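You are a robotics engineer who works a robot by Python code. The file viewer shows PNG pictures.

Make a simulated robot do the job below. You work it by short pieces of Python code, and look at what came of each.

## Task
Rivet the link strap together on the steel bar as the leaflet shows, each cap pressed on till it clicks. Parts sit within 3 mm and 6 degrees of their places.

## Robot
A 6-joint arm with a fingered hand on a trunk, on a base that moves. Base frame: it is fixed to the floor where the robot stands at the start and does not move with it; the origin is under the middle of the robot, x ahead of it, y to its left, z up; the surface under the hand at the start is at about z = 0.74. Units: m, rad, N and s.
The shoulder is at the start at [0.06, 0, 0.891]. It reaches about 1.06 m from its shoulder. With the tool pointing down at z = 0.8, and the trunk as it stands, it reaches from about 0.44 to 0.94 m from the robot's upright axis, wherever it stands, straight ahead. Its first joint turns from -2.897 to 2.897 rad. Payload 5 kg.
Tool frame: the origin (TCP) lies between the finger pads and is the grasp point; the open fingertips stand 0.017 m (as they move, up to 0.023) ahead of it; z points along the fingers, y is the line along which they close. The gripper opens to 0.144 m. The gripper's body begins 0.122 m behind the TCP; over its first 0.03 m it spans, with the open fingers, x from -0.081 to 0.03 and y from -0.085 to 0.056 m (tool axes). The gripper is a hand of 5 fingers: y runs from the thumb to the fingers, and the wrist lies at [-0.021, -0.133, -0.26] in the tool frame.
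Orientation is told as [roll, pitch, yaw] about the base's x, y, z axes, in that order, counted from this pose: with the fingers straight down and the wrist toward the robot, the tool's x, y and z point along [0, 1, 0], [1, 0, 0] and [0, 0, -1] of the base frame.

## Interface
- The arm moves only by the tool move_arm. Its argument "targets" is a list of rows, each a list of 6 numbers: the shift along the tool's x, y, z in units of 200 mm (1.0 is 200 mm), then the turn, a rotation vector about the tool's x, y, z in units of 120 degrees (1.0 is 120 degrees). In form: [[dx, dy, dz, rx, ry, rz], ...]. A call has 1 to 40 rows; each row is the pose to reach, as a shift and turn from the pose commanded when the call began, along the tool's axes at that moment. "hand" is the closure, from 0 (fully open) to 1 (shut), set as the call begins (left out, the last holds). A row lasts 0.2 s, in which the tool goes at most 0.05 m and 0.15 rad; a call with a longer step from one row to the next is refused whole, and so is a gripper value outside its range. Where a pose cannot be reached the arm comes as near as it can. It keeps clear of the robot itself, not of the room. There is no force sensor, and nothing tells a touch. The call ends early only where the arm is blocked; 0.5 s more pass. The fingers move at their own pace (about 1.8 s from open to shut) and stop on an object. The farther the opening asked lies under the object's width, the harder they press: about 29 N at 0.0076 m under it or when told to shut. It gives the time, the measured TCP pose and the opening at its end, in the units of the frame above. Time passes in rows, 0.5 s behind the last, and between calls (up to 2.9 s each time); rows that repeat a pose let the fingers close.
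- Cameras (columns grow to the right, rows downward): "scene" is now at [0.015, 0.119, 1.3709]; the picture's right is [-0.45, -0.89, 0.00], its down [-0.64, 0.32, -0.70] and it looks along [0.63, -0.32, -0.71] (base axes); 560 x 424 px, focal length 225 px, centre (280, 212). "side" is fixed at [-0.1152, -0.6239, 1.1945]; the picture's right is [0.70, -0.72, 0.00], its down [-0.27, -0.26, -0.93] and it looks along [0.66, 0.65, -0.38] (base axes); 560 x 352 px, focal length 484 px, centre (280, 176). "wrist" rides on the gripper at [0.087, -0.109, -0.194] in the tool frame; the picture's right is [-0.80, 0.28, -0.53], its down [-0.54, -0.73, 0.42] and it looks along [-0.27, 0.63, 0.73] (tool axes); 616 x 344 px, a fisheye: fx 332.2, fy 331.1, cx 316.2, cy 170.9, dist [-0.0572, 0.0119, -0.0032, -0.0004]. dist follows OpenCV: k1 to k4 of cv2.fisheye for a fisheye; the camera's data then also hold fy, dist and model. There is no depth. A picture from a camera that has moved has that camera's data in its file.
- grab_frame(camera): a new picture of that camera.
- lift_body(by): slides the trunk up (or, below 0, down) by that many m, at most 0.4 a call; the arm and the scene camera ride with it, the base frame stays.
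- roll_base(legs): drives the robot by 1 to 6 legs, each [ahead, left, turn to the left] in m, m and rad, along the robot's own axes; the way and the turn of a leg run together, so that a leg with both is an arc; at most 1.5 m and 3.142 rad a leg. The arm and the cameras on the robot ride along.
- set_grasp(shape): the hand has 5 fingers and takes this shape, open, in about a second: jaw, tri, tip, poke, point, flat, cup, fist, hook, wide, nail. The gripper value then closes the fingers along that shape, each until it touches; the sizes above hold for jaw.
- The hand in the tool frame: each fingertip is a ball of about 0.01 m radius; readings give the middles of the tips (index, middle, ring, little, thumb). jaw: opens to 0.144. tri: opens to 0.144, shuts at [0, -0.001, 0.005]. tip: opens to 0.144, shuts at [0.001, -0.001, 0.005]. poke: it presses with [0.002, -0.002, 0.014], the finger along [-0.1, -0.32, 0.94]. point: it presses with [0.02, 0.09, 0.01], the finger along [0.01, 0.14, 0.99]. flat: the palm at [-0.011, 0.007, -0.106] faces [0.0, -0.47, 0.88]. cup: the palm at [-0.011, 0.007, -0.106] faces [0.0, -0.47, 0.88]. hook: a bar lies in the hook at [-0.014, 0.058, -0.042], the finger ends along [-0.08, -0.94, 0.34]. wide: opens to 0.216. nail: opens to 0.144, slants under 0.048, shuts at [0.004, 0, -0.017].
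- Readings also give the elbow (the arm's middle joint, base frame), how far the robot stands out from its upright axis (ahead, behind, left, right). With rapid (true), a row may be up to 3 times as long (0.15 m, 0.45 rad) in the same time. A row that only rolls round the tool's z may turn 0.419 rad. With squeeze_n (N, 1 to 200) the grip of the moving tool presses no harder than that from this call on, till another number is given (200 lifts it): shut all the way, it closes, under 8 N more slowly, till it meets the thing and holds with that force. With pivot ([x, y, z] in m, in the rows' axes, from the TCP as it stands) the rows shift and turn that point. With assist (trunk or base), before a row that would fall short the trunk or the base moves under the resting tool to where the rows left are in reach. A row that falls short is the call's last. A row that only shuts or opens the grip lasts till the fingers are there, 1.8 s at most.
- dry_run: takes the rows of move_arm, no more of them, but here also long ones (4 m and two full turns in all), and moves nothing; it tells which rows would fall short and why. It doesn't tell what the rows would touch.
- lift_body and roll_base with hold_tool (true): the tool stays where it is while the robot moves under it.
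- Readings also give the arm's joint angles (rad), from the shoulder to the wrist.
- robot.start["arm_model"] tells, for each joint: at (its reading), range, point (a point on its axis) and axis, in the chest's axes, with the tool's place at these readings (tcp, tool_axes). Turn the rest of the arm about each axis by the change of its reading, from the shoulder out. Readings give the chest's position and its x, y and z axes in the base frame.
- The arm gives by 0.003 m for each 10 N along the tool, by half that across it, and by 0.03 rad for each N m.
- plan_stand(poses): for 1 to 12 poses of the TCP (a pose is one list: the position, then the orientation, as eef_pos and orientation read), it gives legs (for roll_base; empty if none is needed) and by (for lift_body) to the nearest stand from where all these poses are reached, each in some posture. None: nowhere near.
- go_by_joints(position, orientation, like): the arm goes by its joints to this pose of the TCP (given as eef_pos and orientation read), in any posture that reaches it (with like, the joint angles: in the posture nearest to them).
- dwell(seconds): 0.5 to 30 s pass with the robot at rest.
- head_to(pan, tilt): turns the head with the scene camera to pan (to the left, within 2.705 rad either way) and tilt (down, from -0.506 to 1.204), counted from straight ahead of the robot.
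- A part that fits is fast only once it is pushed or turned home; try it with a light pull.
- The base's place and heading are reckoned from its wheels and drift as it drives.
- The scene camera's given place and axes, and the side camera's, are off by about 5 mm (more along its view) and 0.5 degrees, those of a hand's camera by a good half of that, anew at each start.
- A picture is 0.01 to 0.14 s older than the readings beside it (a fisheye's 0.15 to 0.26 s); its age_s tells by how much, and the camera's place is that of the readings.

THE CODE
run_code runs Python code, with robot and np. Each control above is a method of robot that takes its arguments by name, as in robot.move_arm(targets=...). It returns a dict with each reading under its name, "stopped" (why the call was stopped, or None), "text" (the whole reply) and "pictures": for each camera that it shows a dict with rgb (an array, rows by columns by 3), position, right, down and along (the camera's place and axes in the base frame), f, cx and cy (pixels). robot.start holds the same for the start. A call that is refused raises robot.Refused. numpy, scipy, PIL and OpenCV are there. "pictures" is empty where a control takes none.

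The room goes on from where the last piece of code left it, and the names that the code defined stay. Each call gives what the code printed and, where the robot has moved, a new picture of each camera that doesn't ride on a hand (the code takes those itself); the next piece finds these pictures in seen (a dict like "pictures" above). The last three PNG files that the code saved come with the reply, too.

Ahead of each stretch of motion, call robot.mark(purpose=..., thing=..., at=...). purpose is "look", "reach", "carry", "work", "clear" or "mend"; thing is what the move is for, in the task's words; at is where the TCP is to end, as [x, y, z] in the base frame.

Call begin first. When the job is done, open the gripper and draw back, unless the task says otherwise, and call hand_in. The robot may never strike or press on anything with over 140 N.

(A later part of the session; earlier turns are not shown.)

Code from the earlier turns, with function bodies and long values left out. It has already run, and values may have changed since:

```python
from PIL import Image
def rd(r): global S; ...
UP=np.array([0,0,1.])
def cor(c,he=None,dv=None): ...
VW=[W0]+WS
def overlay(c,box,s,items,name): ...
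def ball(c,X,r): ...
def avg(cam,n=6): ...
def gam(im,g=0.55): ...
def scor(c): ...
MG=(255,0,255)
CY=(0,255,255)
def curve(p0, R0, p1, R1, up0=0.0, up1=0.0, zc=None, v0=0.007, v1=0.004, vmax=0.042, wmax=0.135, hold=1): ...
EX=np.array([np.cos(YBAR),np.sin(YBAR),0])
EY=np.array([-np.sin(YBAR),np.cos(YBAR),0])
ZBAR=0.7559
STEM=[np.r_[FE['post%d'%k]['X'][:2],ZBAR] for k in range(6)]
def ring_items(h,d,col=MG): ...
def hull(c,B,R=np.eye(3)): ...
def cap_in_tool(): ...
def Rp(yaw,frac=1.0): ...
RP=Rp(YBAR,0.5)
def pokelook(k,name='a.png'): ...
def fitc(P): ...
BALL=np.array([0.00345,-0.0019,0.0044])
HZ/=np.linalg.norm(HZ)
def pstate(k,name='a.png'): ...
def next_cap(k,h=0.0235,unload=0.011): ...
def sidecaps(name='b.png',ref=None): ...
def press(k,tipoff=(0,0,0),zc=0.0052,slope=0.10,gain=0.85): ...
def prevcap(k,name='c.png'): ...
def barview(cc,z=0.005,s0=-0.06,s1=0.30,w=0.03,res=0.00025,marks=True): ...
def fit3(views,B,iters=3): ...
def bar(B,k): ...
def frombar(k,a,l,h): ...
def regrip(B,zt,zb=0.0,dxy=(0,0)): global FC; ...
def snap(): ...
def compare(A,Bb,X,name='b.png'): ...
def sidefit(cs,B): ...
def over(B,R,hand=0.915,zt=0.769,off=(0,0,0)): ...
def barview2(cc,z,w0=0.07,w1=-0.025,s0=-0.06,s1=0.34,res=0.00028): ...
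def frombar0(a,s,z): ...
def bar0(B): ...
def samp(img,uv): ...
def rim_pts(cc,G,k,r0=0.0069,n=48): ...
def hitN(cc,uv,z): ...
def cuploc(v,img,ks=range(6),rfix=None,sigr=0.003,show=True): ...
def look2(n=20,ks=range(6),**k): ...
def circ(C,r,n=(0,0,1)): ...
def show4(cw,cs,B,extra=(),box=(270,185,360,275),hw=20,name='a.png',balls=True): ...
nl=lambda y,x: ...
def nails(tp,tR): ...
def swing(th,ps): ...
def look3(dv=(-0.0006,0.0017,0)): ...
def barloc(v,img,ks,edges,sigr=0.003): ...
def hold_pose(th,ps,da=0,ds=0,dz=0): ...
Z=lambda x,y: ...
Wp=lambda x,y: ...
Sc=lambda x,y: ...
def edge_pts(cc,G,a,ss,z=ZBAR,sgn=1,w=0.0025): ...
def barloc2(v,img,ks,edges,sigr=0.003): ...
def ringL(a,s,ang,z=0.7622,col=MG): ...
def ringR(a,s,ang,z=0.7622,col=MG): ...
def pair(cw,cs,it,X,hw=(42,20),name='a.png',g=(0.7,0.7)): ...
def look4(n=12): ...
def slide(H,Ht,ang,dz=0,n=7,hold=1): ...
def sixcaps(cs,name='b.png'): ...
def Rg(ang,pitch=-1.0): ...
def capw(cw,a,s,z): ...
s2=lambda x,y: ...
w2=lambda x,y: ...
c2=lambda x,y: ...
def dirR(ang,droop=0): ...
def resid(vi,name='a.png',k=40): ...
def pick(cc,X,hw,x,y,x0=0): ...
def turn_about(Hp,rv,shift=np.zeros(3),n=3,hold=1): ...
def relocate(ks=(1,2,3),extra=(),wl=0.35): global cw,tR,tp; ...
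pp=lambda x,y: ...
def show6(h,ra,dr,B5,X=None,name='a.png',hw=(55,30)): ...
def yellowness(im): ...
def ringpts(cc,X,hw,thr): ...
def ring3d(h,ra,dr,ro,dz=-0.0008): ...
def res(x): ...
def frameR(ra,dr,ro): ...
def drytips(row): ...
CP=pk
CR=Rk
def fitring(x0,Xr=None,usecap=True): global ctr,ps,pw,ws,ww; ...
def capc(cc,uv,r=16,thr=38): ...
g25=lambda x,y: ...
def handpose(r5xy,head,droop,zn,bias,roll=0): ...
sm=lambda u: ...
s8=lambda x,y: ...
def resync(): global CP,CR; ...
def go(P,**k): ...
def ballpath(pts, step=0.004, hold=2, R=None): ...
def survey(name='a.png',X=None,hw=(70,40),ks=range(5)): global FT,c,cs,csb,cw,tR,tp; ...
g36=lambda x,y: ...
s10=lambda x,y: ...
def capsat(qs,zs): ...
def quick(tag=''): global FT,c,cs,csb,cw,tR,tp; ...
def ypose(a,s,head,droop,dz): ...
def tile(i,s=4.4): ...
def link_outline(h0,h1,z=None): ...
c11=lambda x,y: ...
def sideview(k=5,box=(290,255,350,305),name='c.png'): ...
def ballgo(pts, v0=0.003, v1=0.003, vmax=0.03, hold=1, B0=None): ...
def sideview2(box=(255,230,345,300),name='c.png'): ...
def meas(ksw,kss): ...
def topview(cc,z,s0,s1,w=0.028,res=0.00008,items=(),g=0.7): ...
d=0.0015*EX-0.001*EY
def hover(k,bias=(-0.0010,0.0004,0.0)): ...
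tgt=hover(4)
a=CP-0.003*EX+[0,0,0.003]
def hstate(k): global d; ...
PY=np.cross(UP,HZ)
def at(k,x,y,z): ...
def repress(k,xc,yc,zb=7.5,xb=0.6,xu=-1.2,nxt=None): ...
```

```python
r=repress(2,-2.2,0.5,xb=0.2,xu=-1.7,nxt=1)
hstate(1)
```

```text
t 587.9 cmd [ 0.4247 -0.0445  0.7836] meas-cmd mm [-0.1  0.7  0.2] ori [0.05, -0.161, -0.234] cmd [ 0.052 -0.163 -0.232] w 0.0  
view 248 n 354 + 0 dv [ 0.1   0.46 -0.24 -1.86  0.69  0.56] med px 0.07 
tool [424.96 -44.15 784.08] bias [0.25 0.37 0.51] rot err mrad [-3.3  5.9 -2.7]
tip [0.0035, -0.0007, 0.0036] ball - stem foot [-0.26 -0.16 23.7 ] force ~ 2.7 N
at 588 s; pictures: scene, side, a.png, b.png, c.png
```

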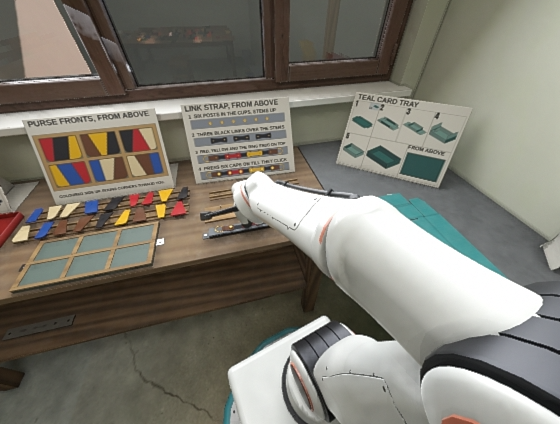

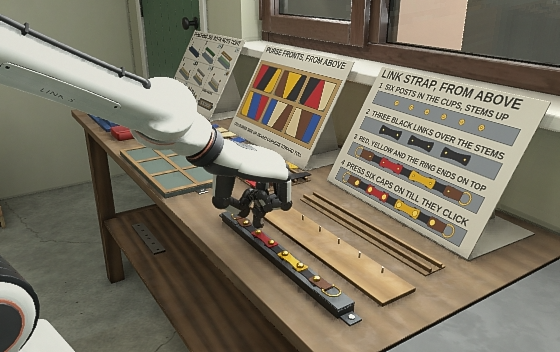

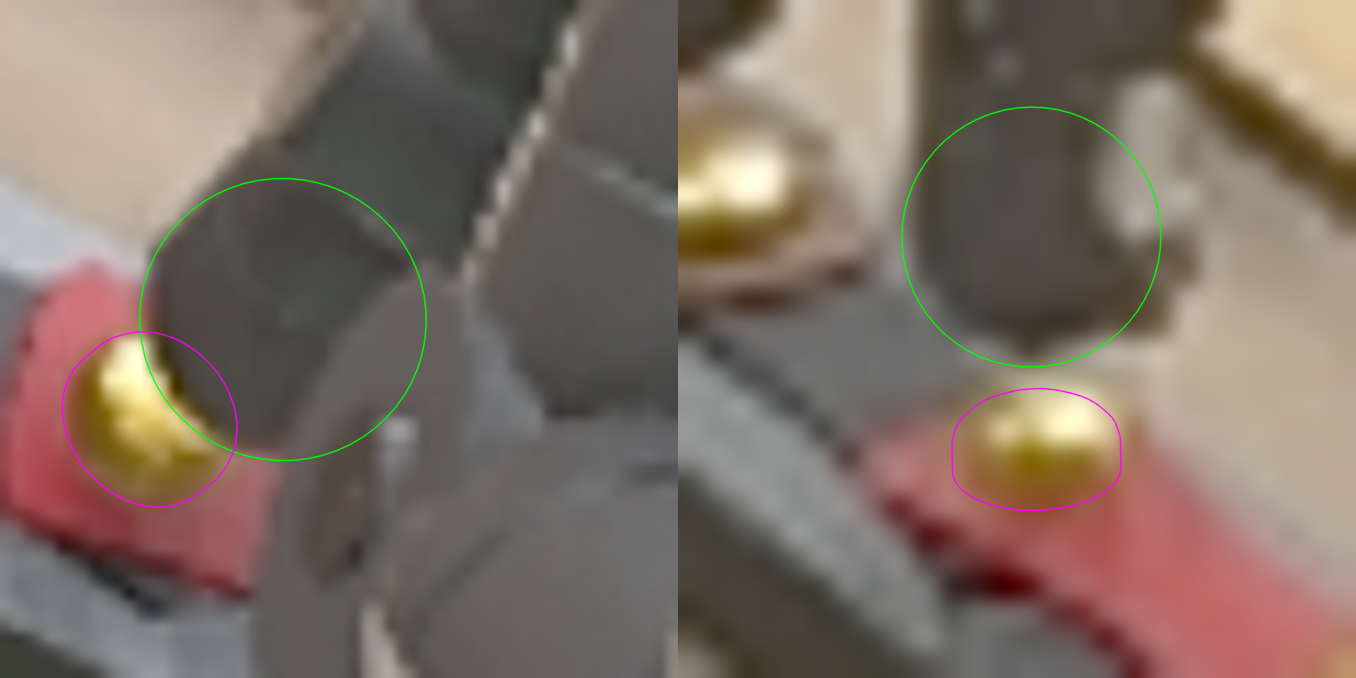

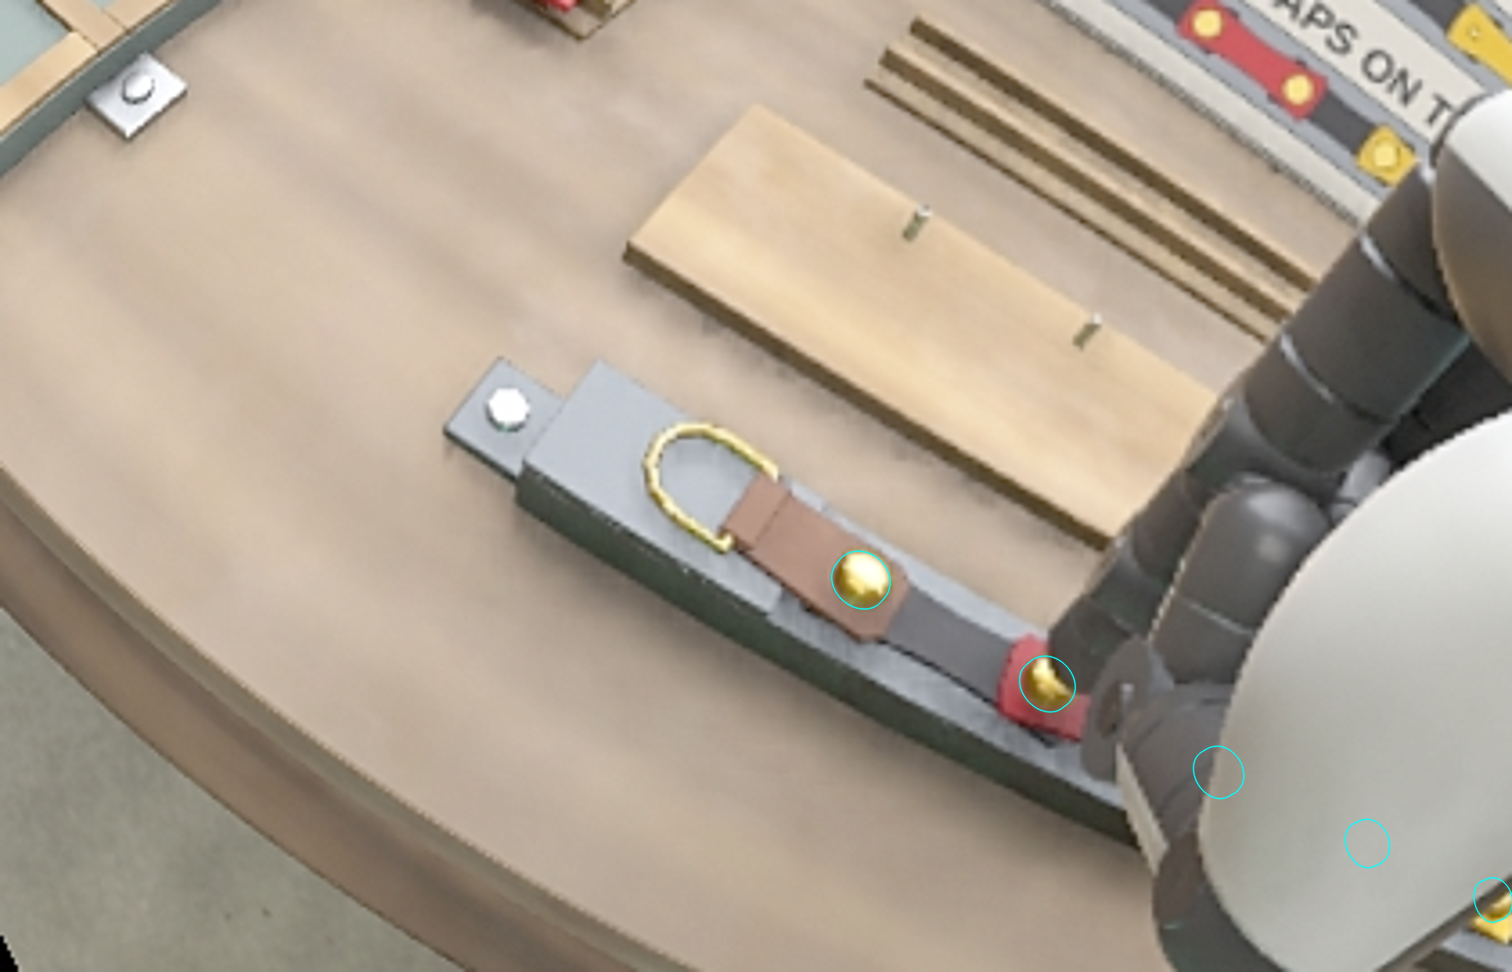

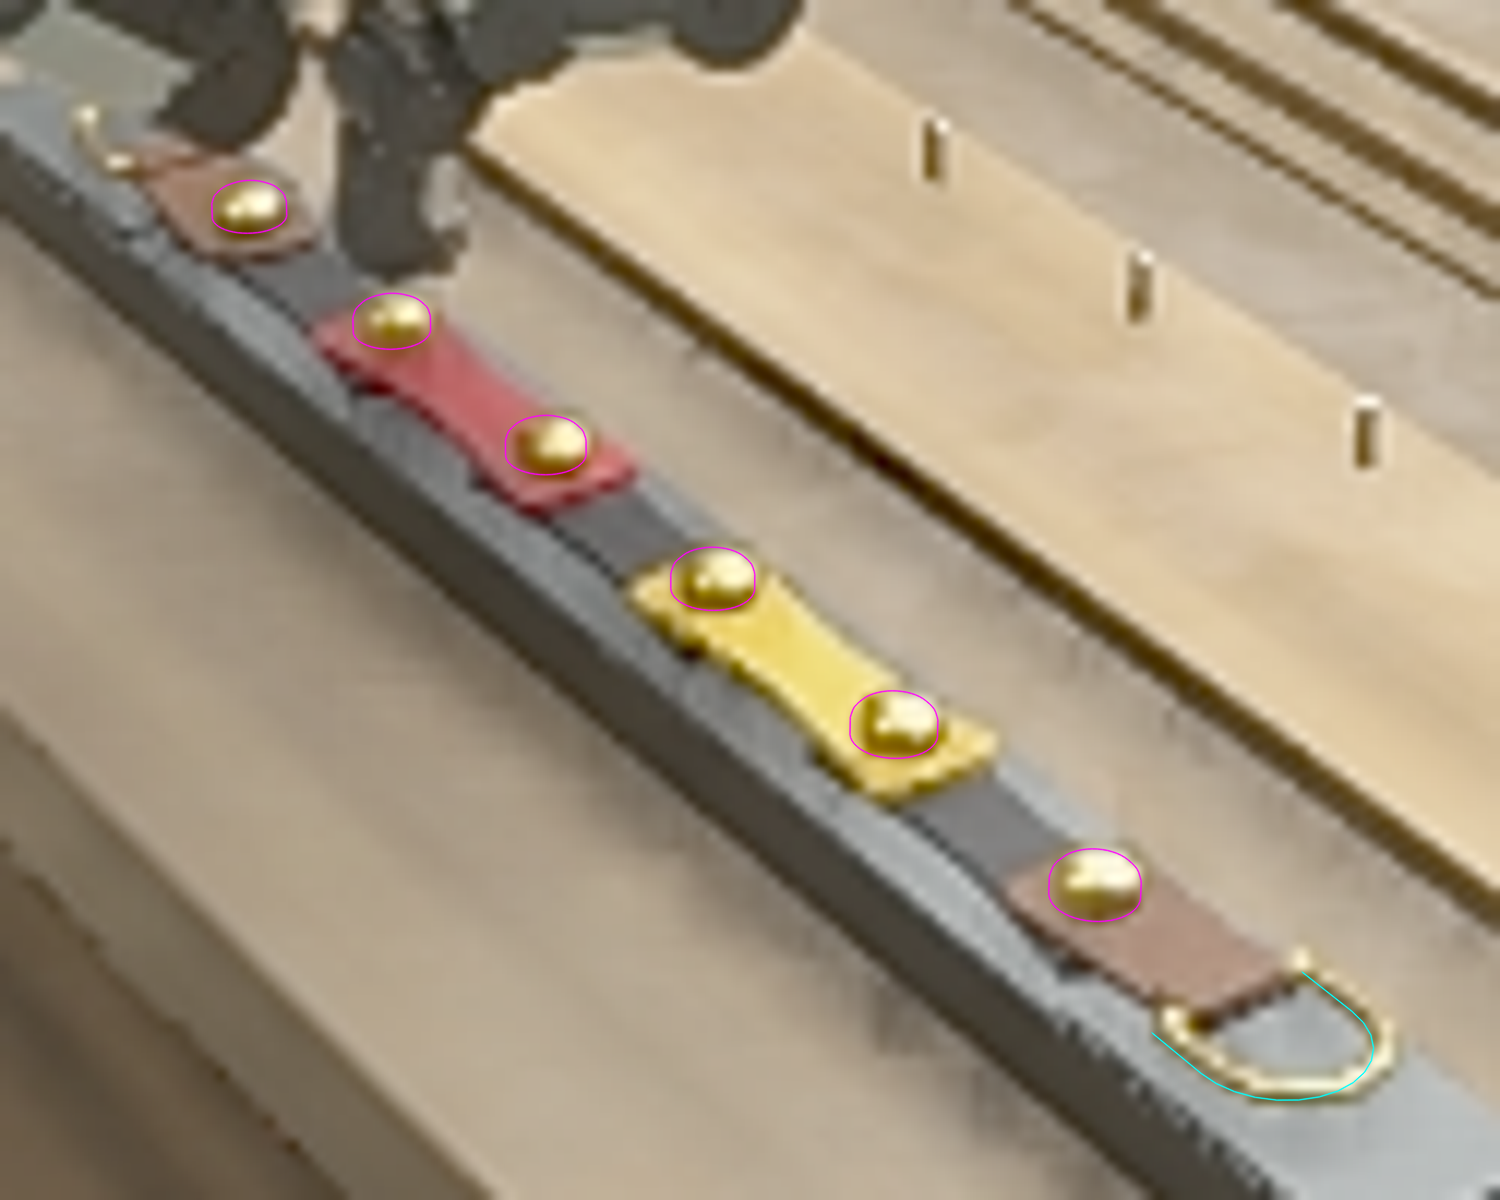

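```python
r=repress(1,-1.5,0.0,xb=0.6,xu=-1.2,nxt=0)
hstate(0)
```

```text
t 592.4 cmd [ 0.4346 -0.0005  0.7836] meas-cmd mm [-0.9  0.3 -0.9] ori [0.05, -0.161, -0.234] cmd [ 0.052 -0.163 -0.232] w 0.0  
view 249 n 353 + 0 dv [ 0.29 -0.17 -0.75 -1.31  0.6   0.39] med px 0.06 
tool [434.01  -1.1  783.56] bias [-0.59 -0.58 -0.01] rot err mrad [-3.6  6.4 -3.3]
tip [0.0035, -0.0007, 0.0036] ball - stem foot [-1.1  -1.11 23.17] force ~ 1.0 N
at 592 s; pictures: scene, side, a.png, b.png, c.png
```

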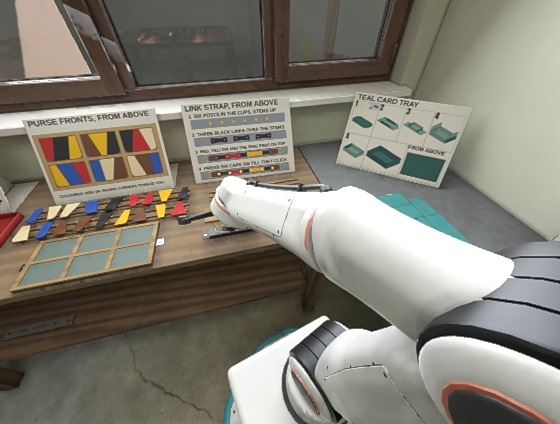

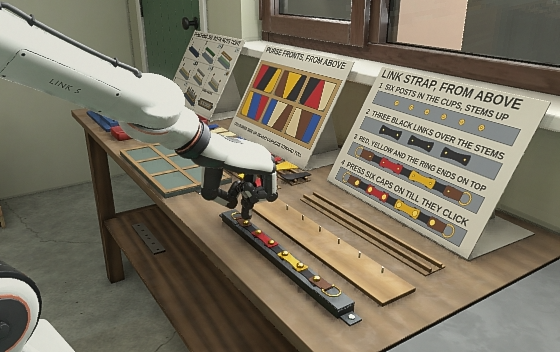

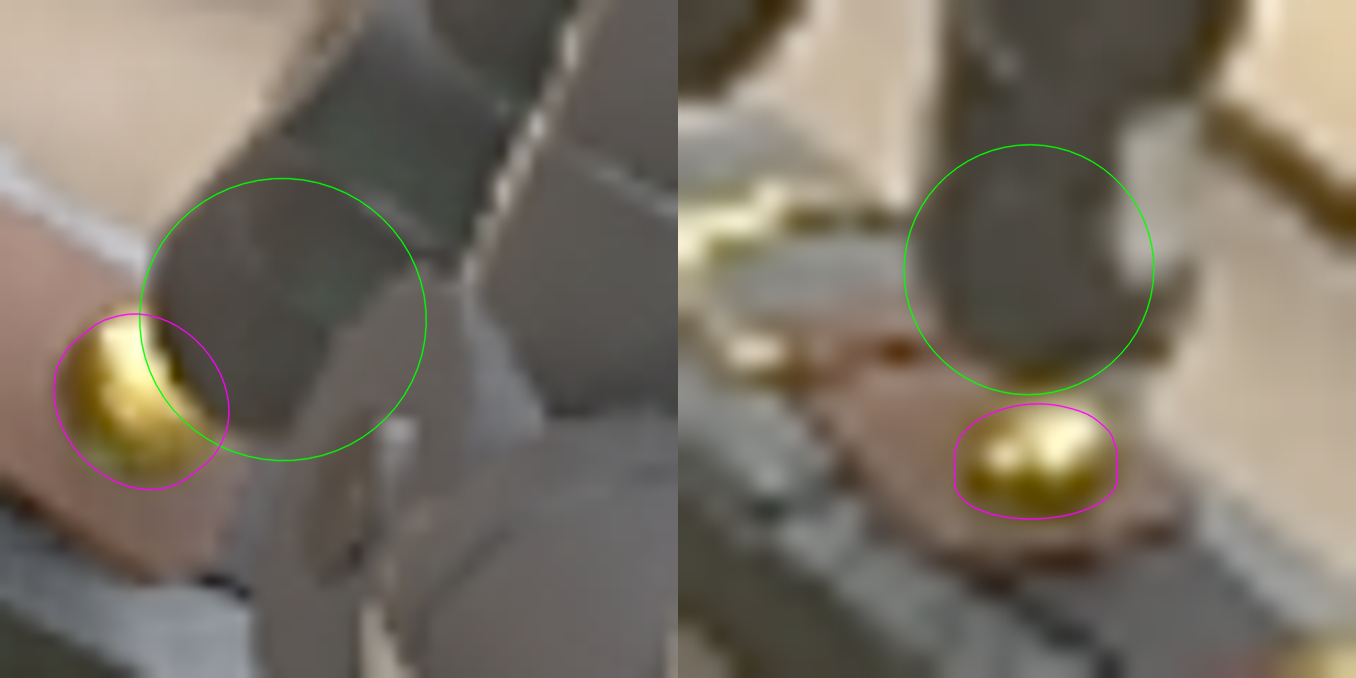

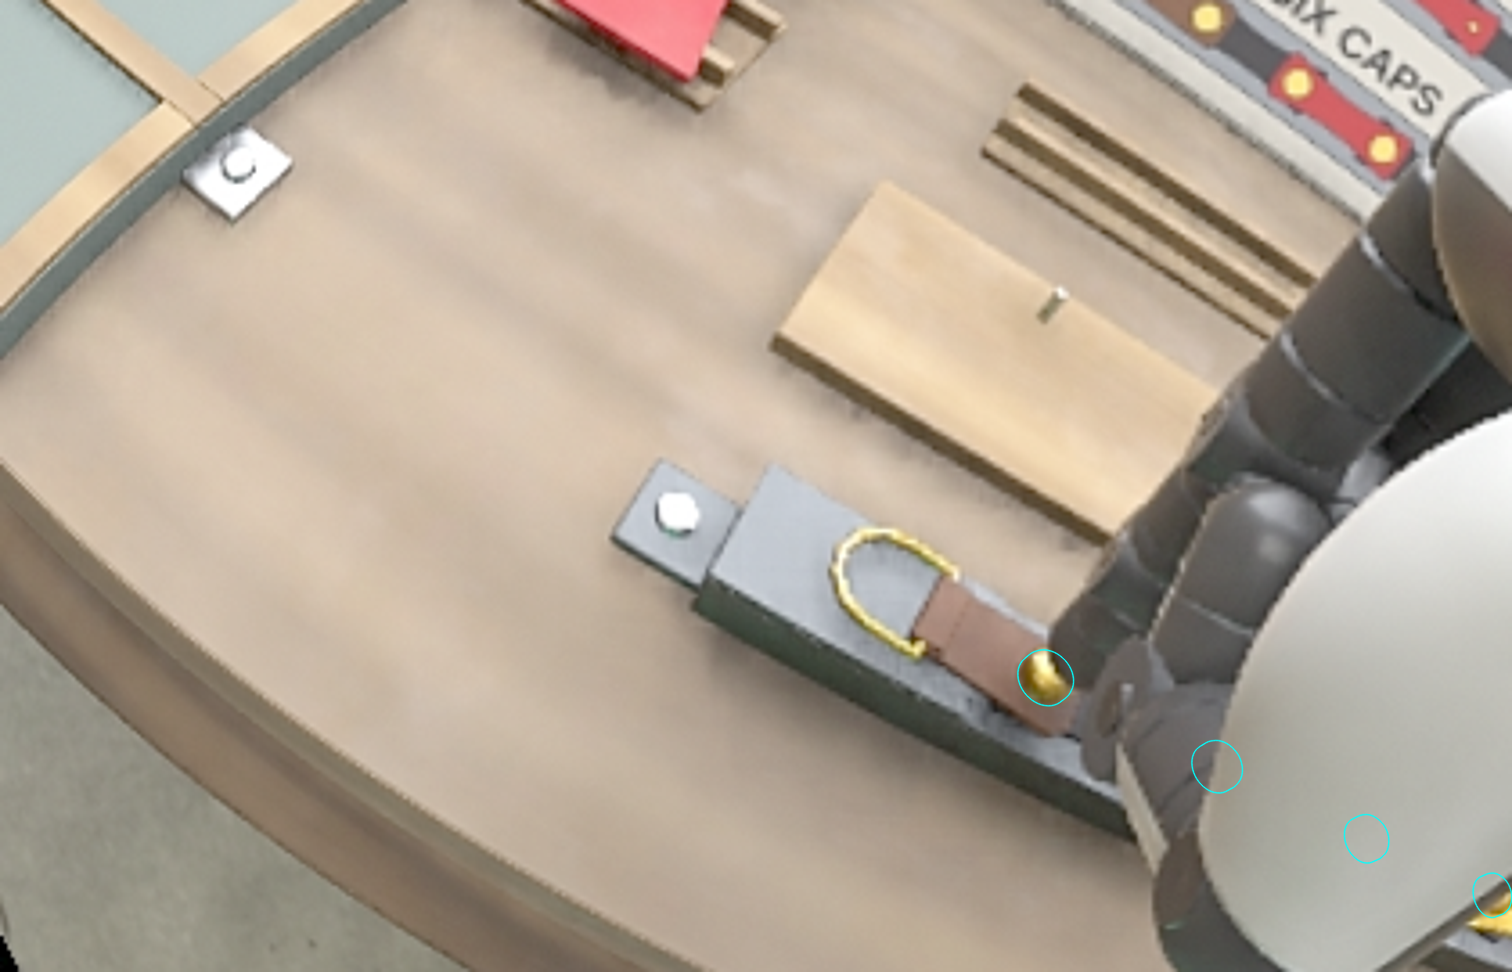

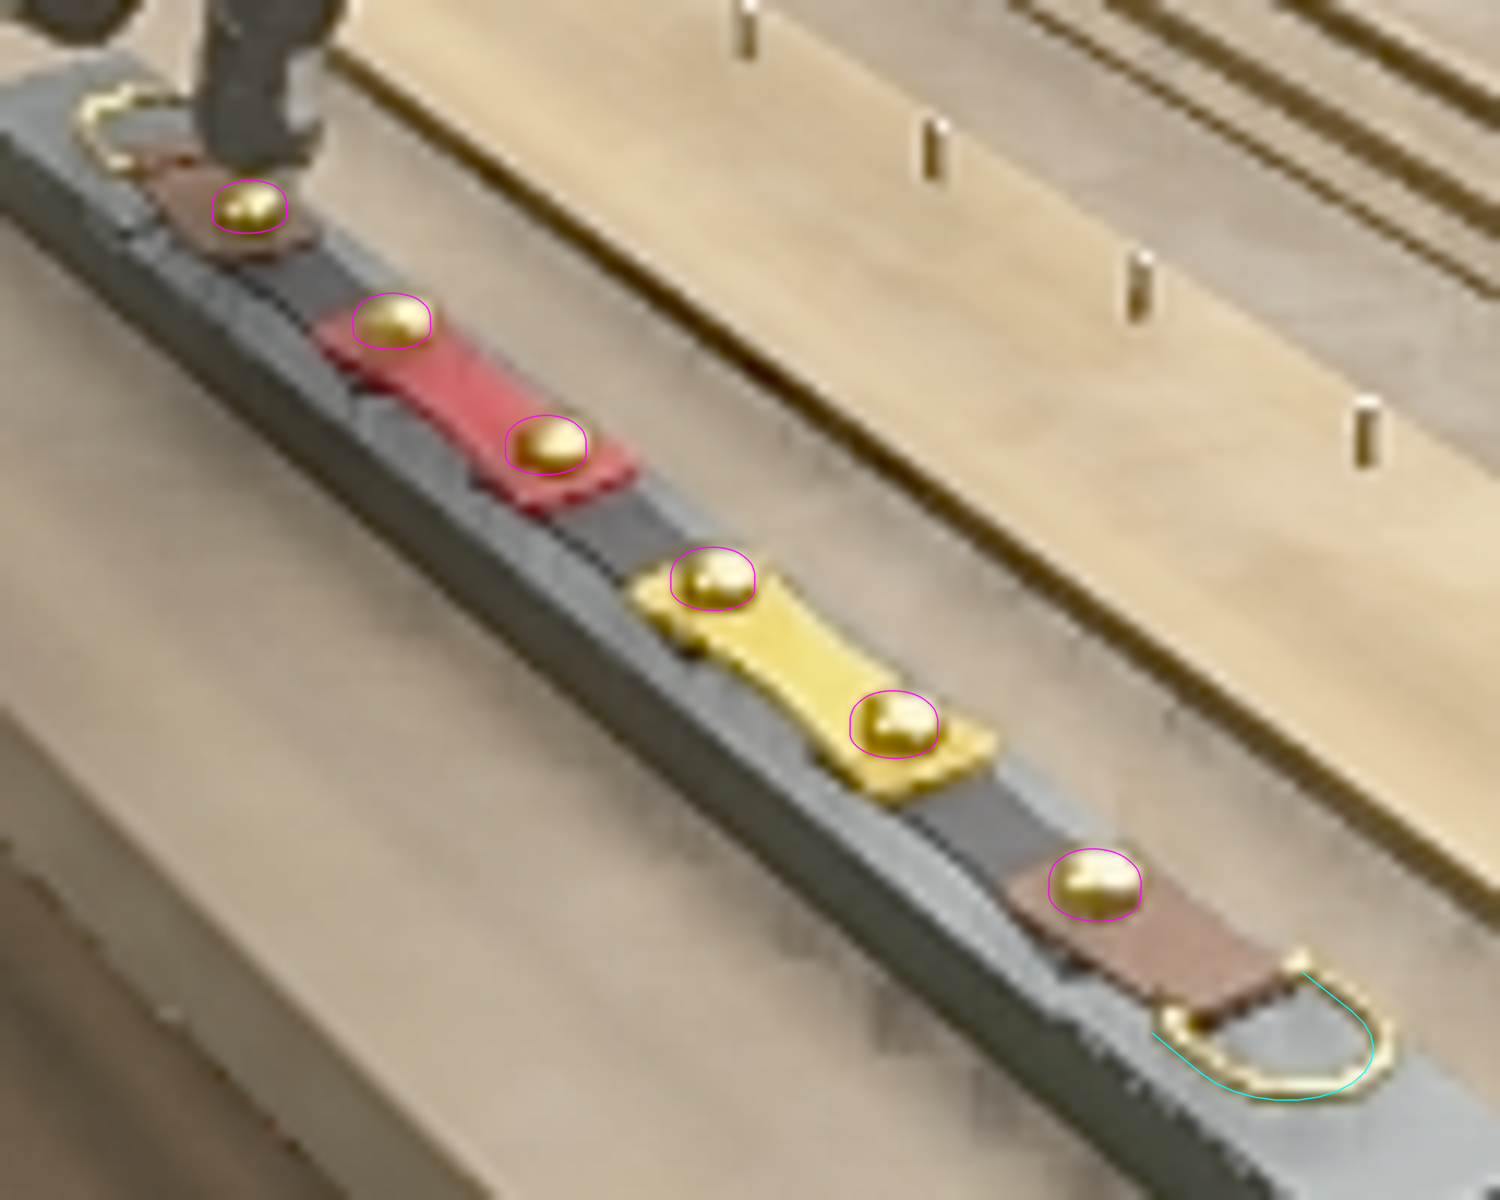

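```python
r=repress(0,-1.0,0.5,zb=5.0,xb=0.8,xu=-0.9,nxt=None)
hstate(0)
c,cw,cs,tp,tR=look4(12); csb=dict(cs); csb['cy']=cs['cy']-0.4
im=topview(cw,0.7609,-0.075,0.04,items=ring_items(frombar(0,0,0,5),EY,CY)+[(np.array([frombar0(0,-75,0.7609),frombar0(0,45,0.7609)]),MG)])
Image.fromarray(im).save('a.png')
```

```text
t 595.9 cmd [0.4342 0.0004 0.7854] meas-cmd mm [0.4 0.4 0.4] ori [0.051, -0.159, -0.234] cmd [ 0.052 -0.163 -0.232] w 0.0  
view 250 n 344 + 0 dv [-0.99 -0.99 -0.5  -1.11 -1.13 -1.19] med px 0.06 
tool [433.26  -0.08 785.49] bias [-0.9  -0.51  0.12] rot err mrad [-1.   5.  -3.4]
tip [0.0032, 0.0007, 0.0043] ball - stem foot [-1.84 -0.09 25.12] force ~ 1.4 N
view 251 n 346 + 0 dv [-0.98 -0.97 -0.46 -1.16 -1.04 -1.21] med px 0.07 
tool [433.25  -0.07 785.52] bias [-0.91 -0.5   0.15] rot err mrad [-1.   5.1 -3.5]
at 596 s; pictures: scene, side, b.png, c.png, a.png
```

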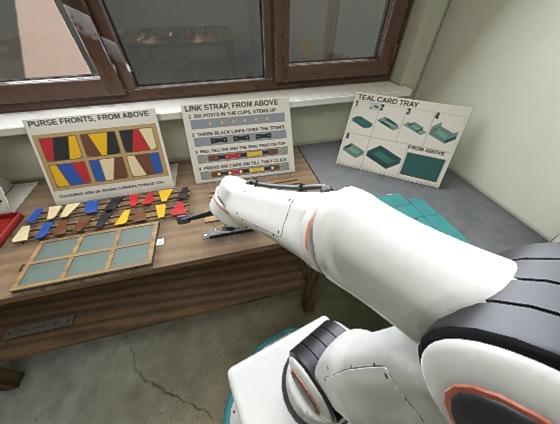

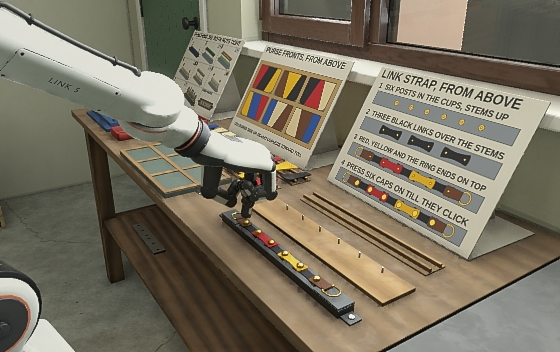

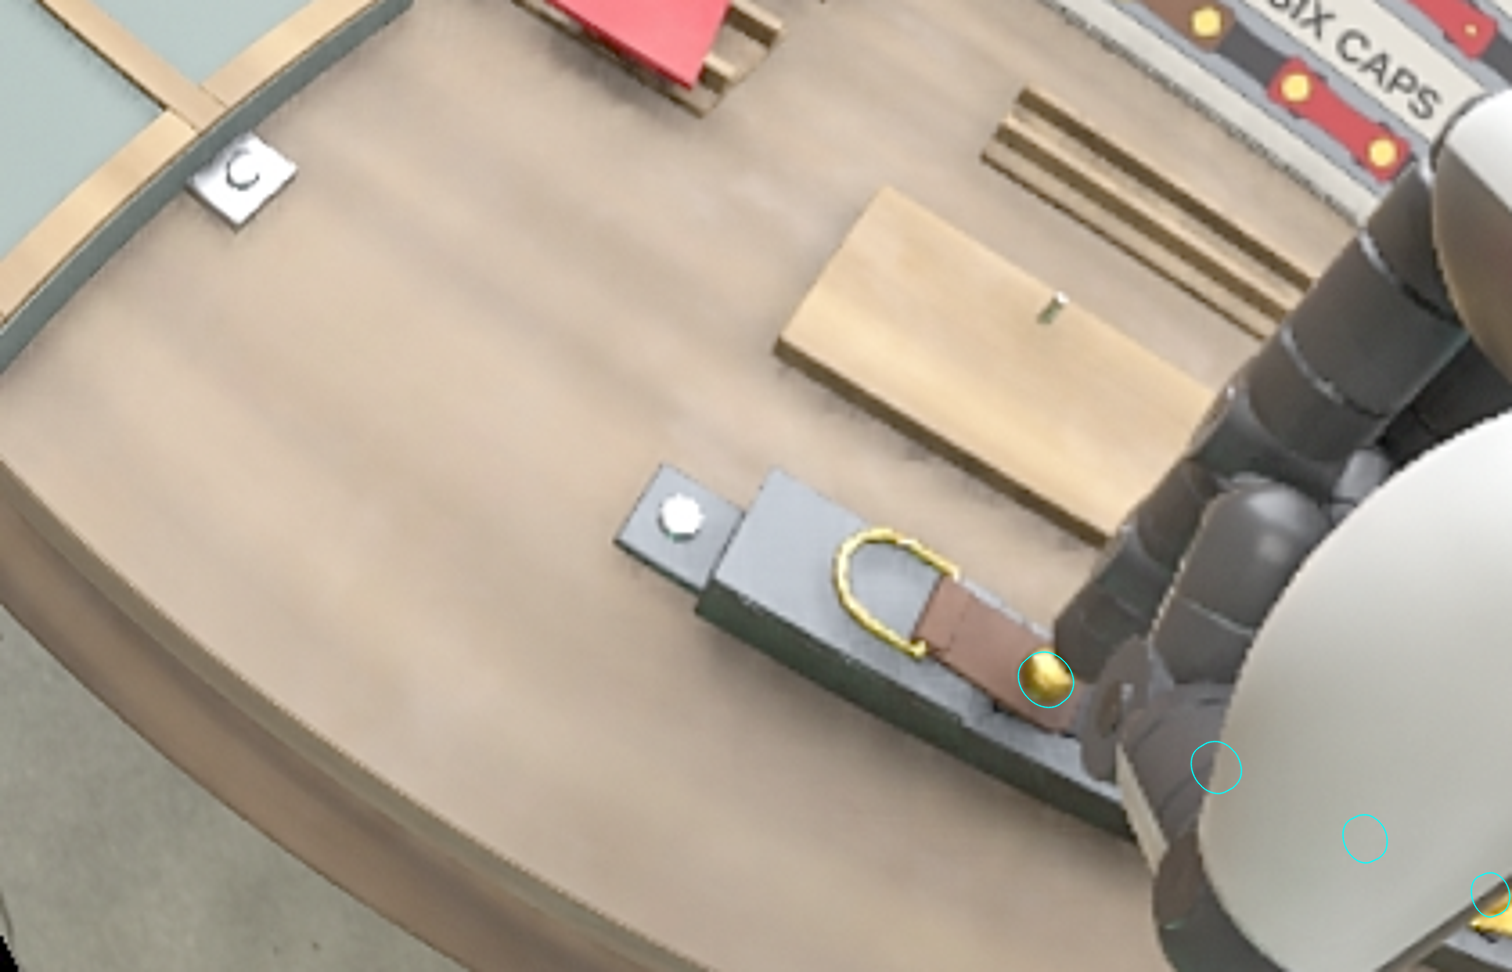

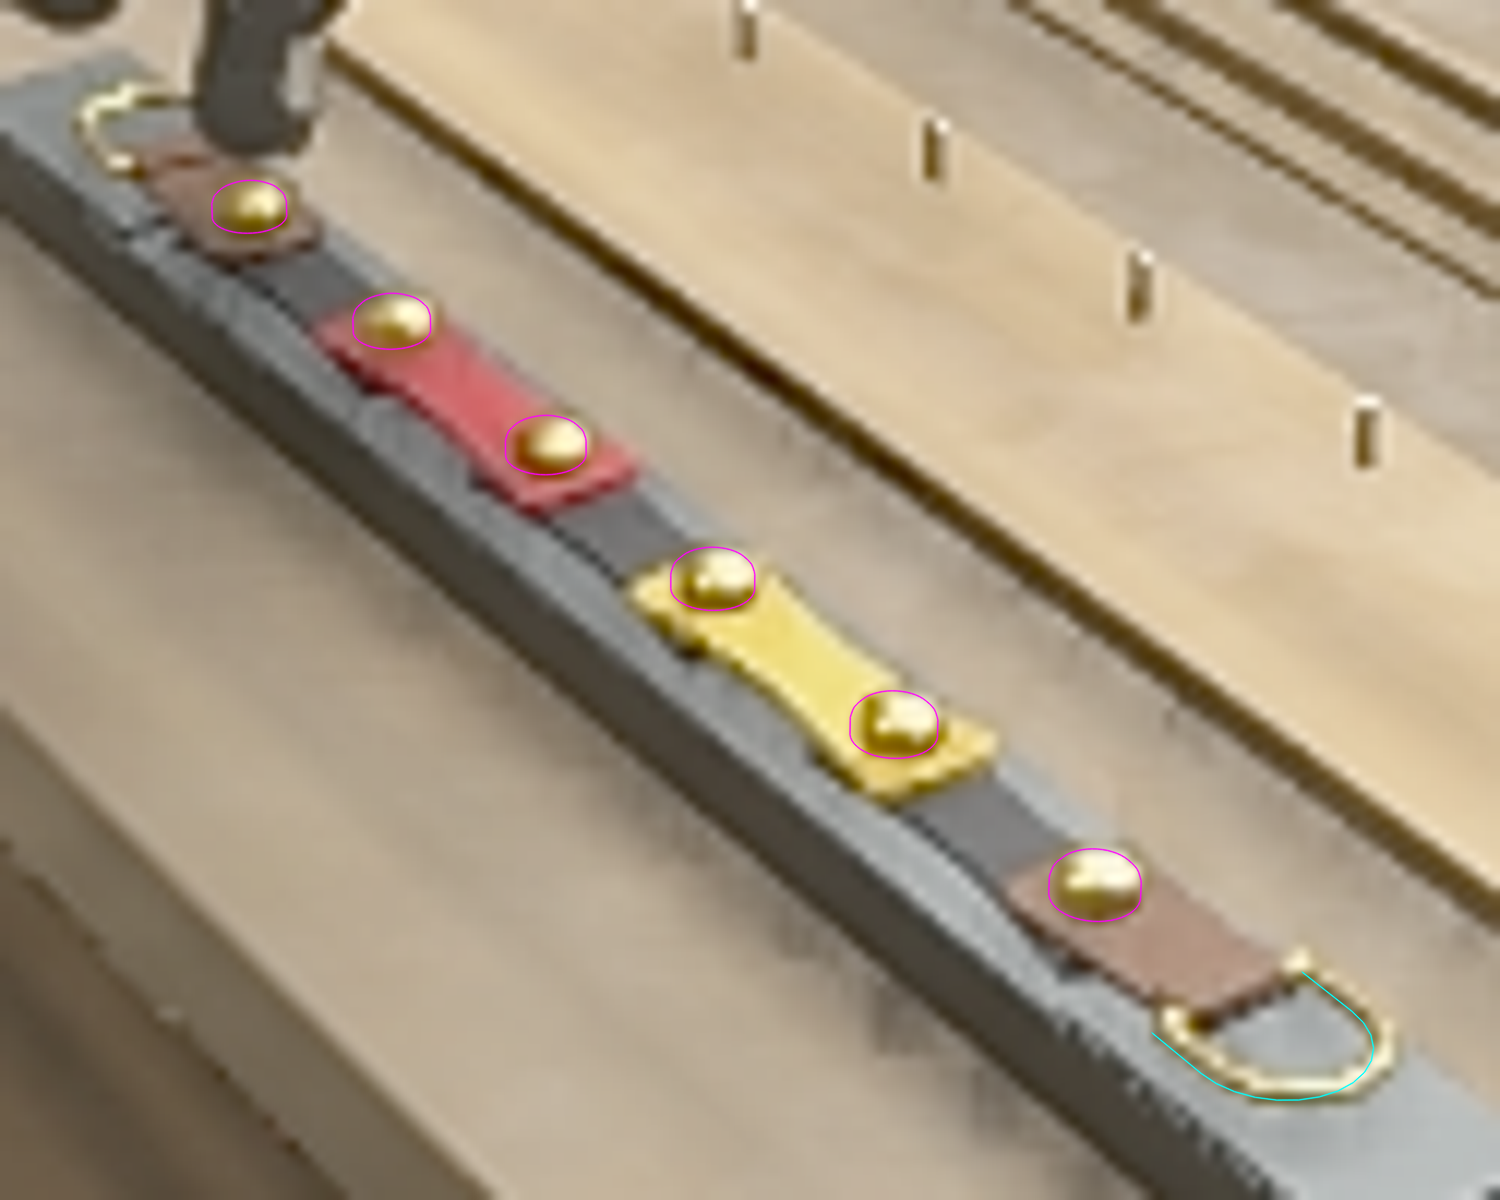

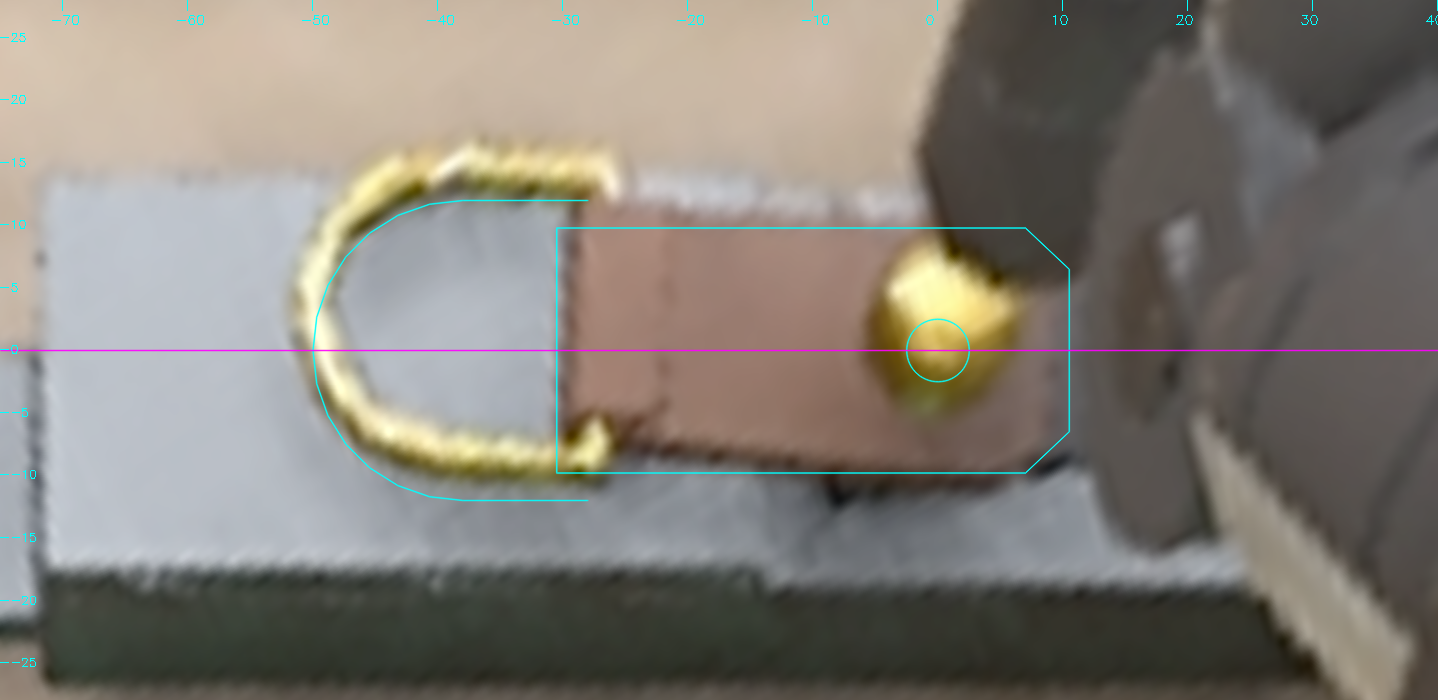

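```python
BF=BALL+np.array([0,0.0012,0])
T=frombar0(27.0,-34,0.7676)-RP@BF-np.array([-0.0005,0,0.0003])
robot.mark(purpose='mend',thing='left ring end (square it)',at=[float(x) for x in T])
r=go(curve(CP,CR,T,RP,up0=0.0,up1=0.008,zc=CP[2]+0.002,v0=0.006,v1=0.003,hold=1))
c,cw,cs,tp,tR=look4(12); csb=dict(cs); csb['cy']=cs['cy']-0.4
W=tp+tR@BALL; print('nominal ball',bar0(W),S['fingertips'][0])
cc=dict(cw); cc['rgb']=gam(cw['rgb'],0.65)
overlay(cc,(262,200,342,280),12,[(ball(cc,W,0.0091),(0,255,0))]+ring_items(frombar(0,0,0,5),EY,CY)[2:],'a.png')
cg=dict(csb); cg['rgb']=gam(csb['rgb'],0.6); overlay(cg,(215,185,275,235),20,[(ball(csb,W,0.0091),(0,255,0))]+ring_items(frombar(0,0,0,5),EY,CY)[2:],'b.png')
```

```text
t 597.3 cmd [0.4686 0.0274 0.7716] meas-cmd mm [0.1 1.2 1.9] ori [0.05, -0.158, -0.235] cmd [ 0.052 -0.163 -0.232] w 0.0  
view 252 n 328 + 0 dv [ 0.72 -0.42  1.18 -0.58  2.88 -0.4 ] med px 0.07 
tool [468.3   27.35 772.71] bias [-0.34 -0.    1.13] rot err mrad [-2.   7.3 -2.2]
nominal ball [ 25.95 -34.02 768.23] [0.0032, 0.0007, 0.0043]
at 597 s; pictures: scene, side, a.png, b.png
```

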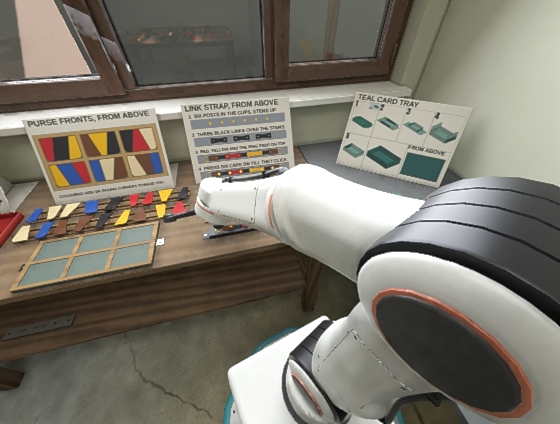

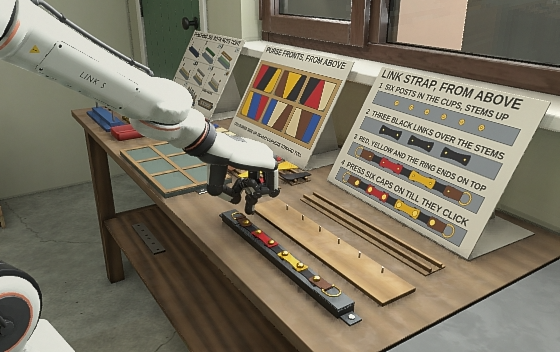

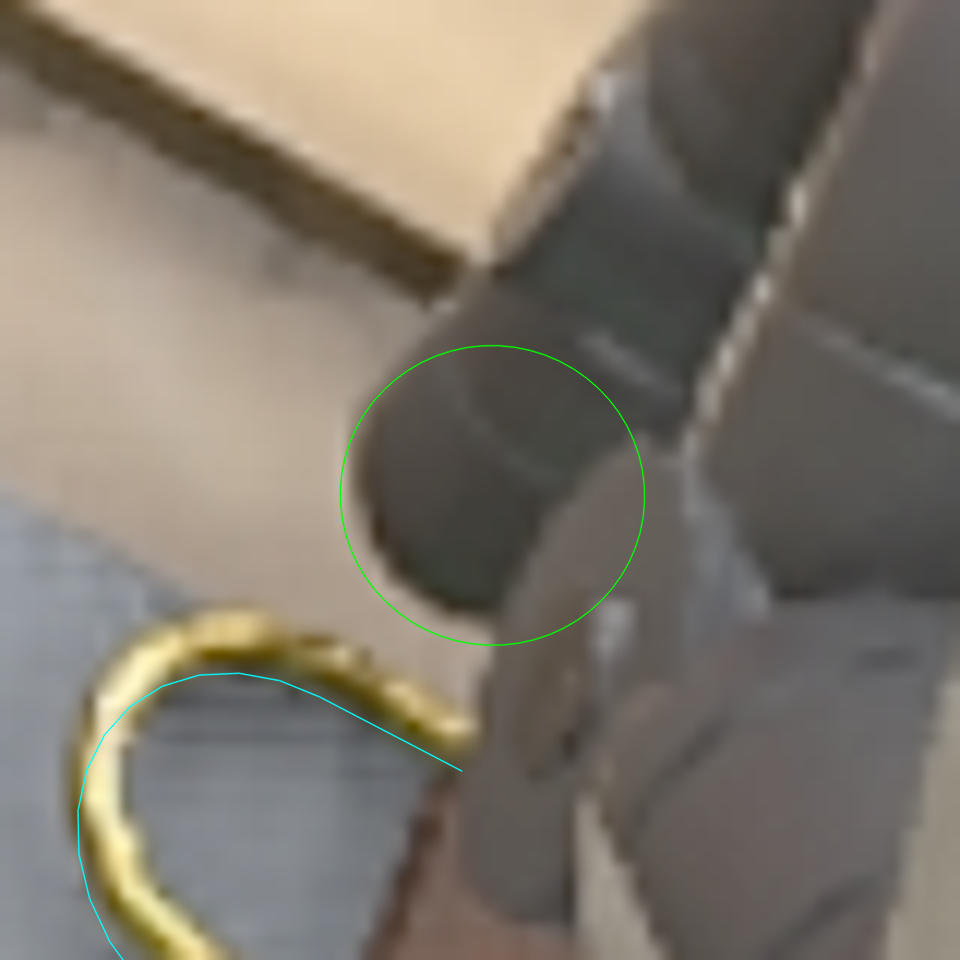

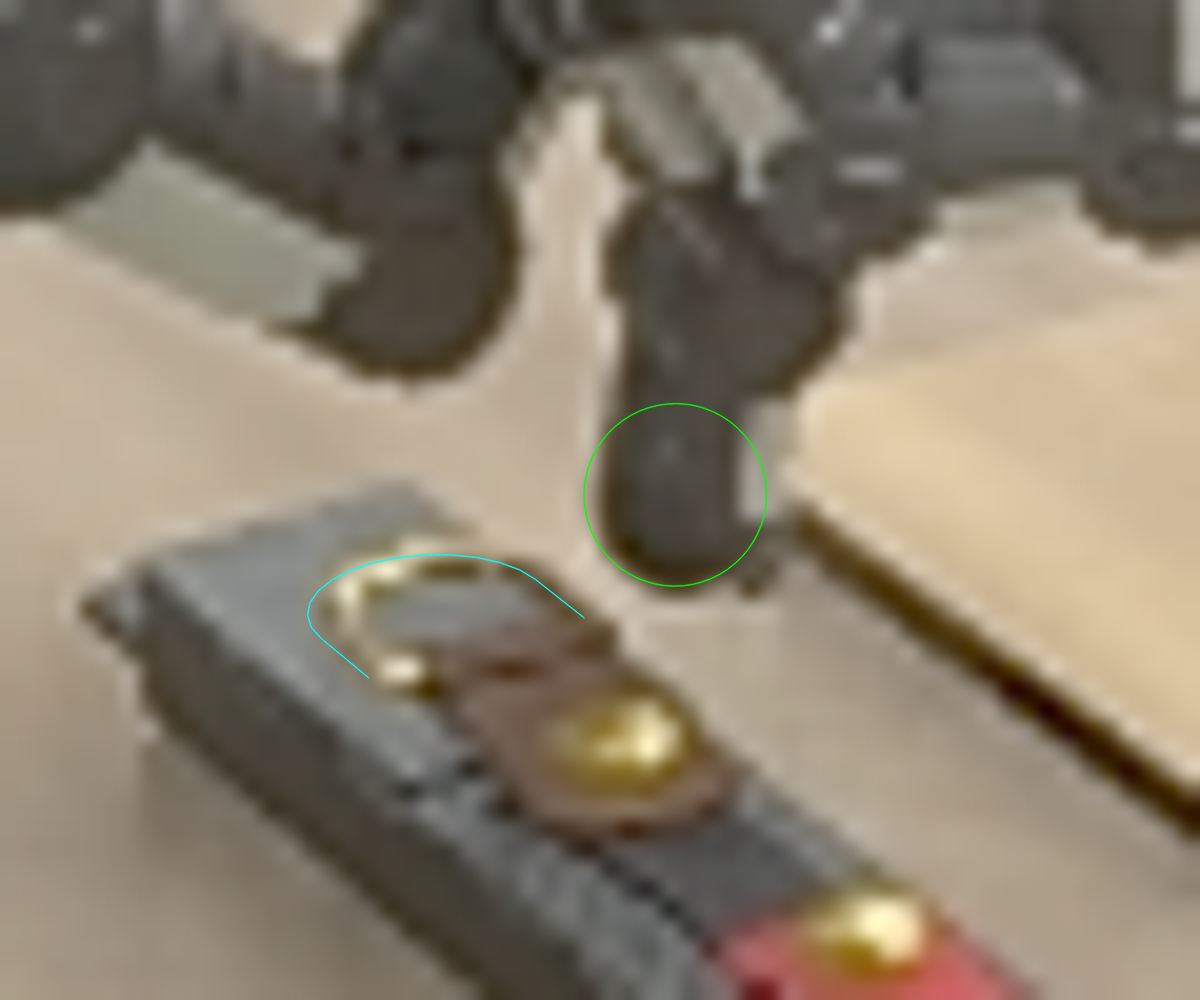

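```python
d=-0.0081*EX
robot.mark(purpose='mend',thing='left ring end (square it)',at=[float(x) for x in CP+d])
r=go([(CP+d*f,CR) for f in (0.2,0.45,0.68,0.86,1,1,1)])
c,cw,cs,tp,tR=look4(12); csb=dict(cs); csb['cy']=cs['cy']-0.4
W=tp+tR@BALL; print('nominal ball',bar0(W),S['fingertips'][0])
cc=dict(cw); cc['rgb']=gam(cw['rgb'],0.65)
overlay(cc,(255,205,345,295),11,[(ball(cc,W,0.0091),(0,255,0))]+ring_items(frombar(0,0,0,5),EY,CY)[1:],'a.png')
cg=dict(csb); cg['rgb']=gam(csb['rgb'],0.6); overlay(cg,(215,190,285,245),20,[(hull(csb,frombar(j,0,0,5.0)),MG) for j in range(3)]+ring_items(frombar(0,0,0,5),EY,CY)[2:],'b.png')
```

```text
t 599.2 cmd [0.4607 0.0292 0.7716] meas-cmd mm [-1.2  0.4 -1.3] ori [0.05, -0.158, -0.235] cmd [ 0.052 -0.163 -0.232] w 0.0  
view 253 n 310 + 0 dv [ 0.28  0.1  -0.62  1.57  0.69 -0.14] med px 0.07 
tool [460.39  29.39 771.65] bias [-0.35  0.21  0.08] rot err mrad [-1.8  5.9 -2.4]
nominal ball [ 17.8  -34.23 767.18] [0.0023, -0.0007, 0.0046]
at 599 s; pictures: scene, side, a.png, b.png
```

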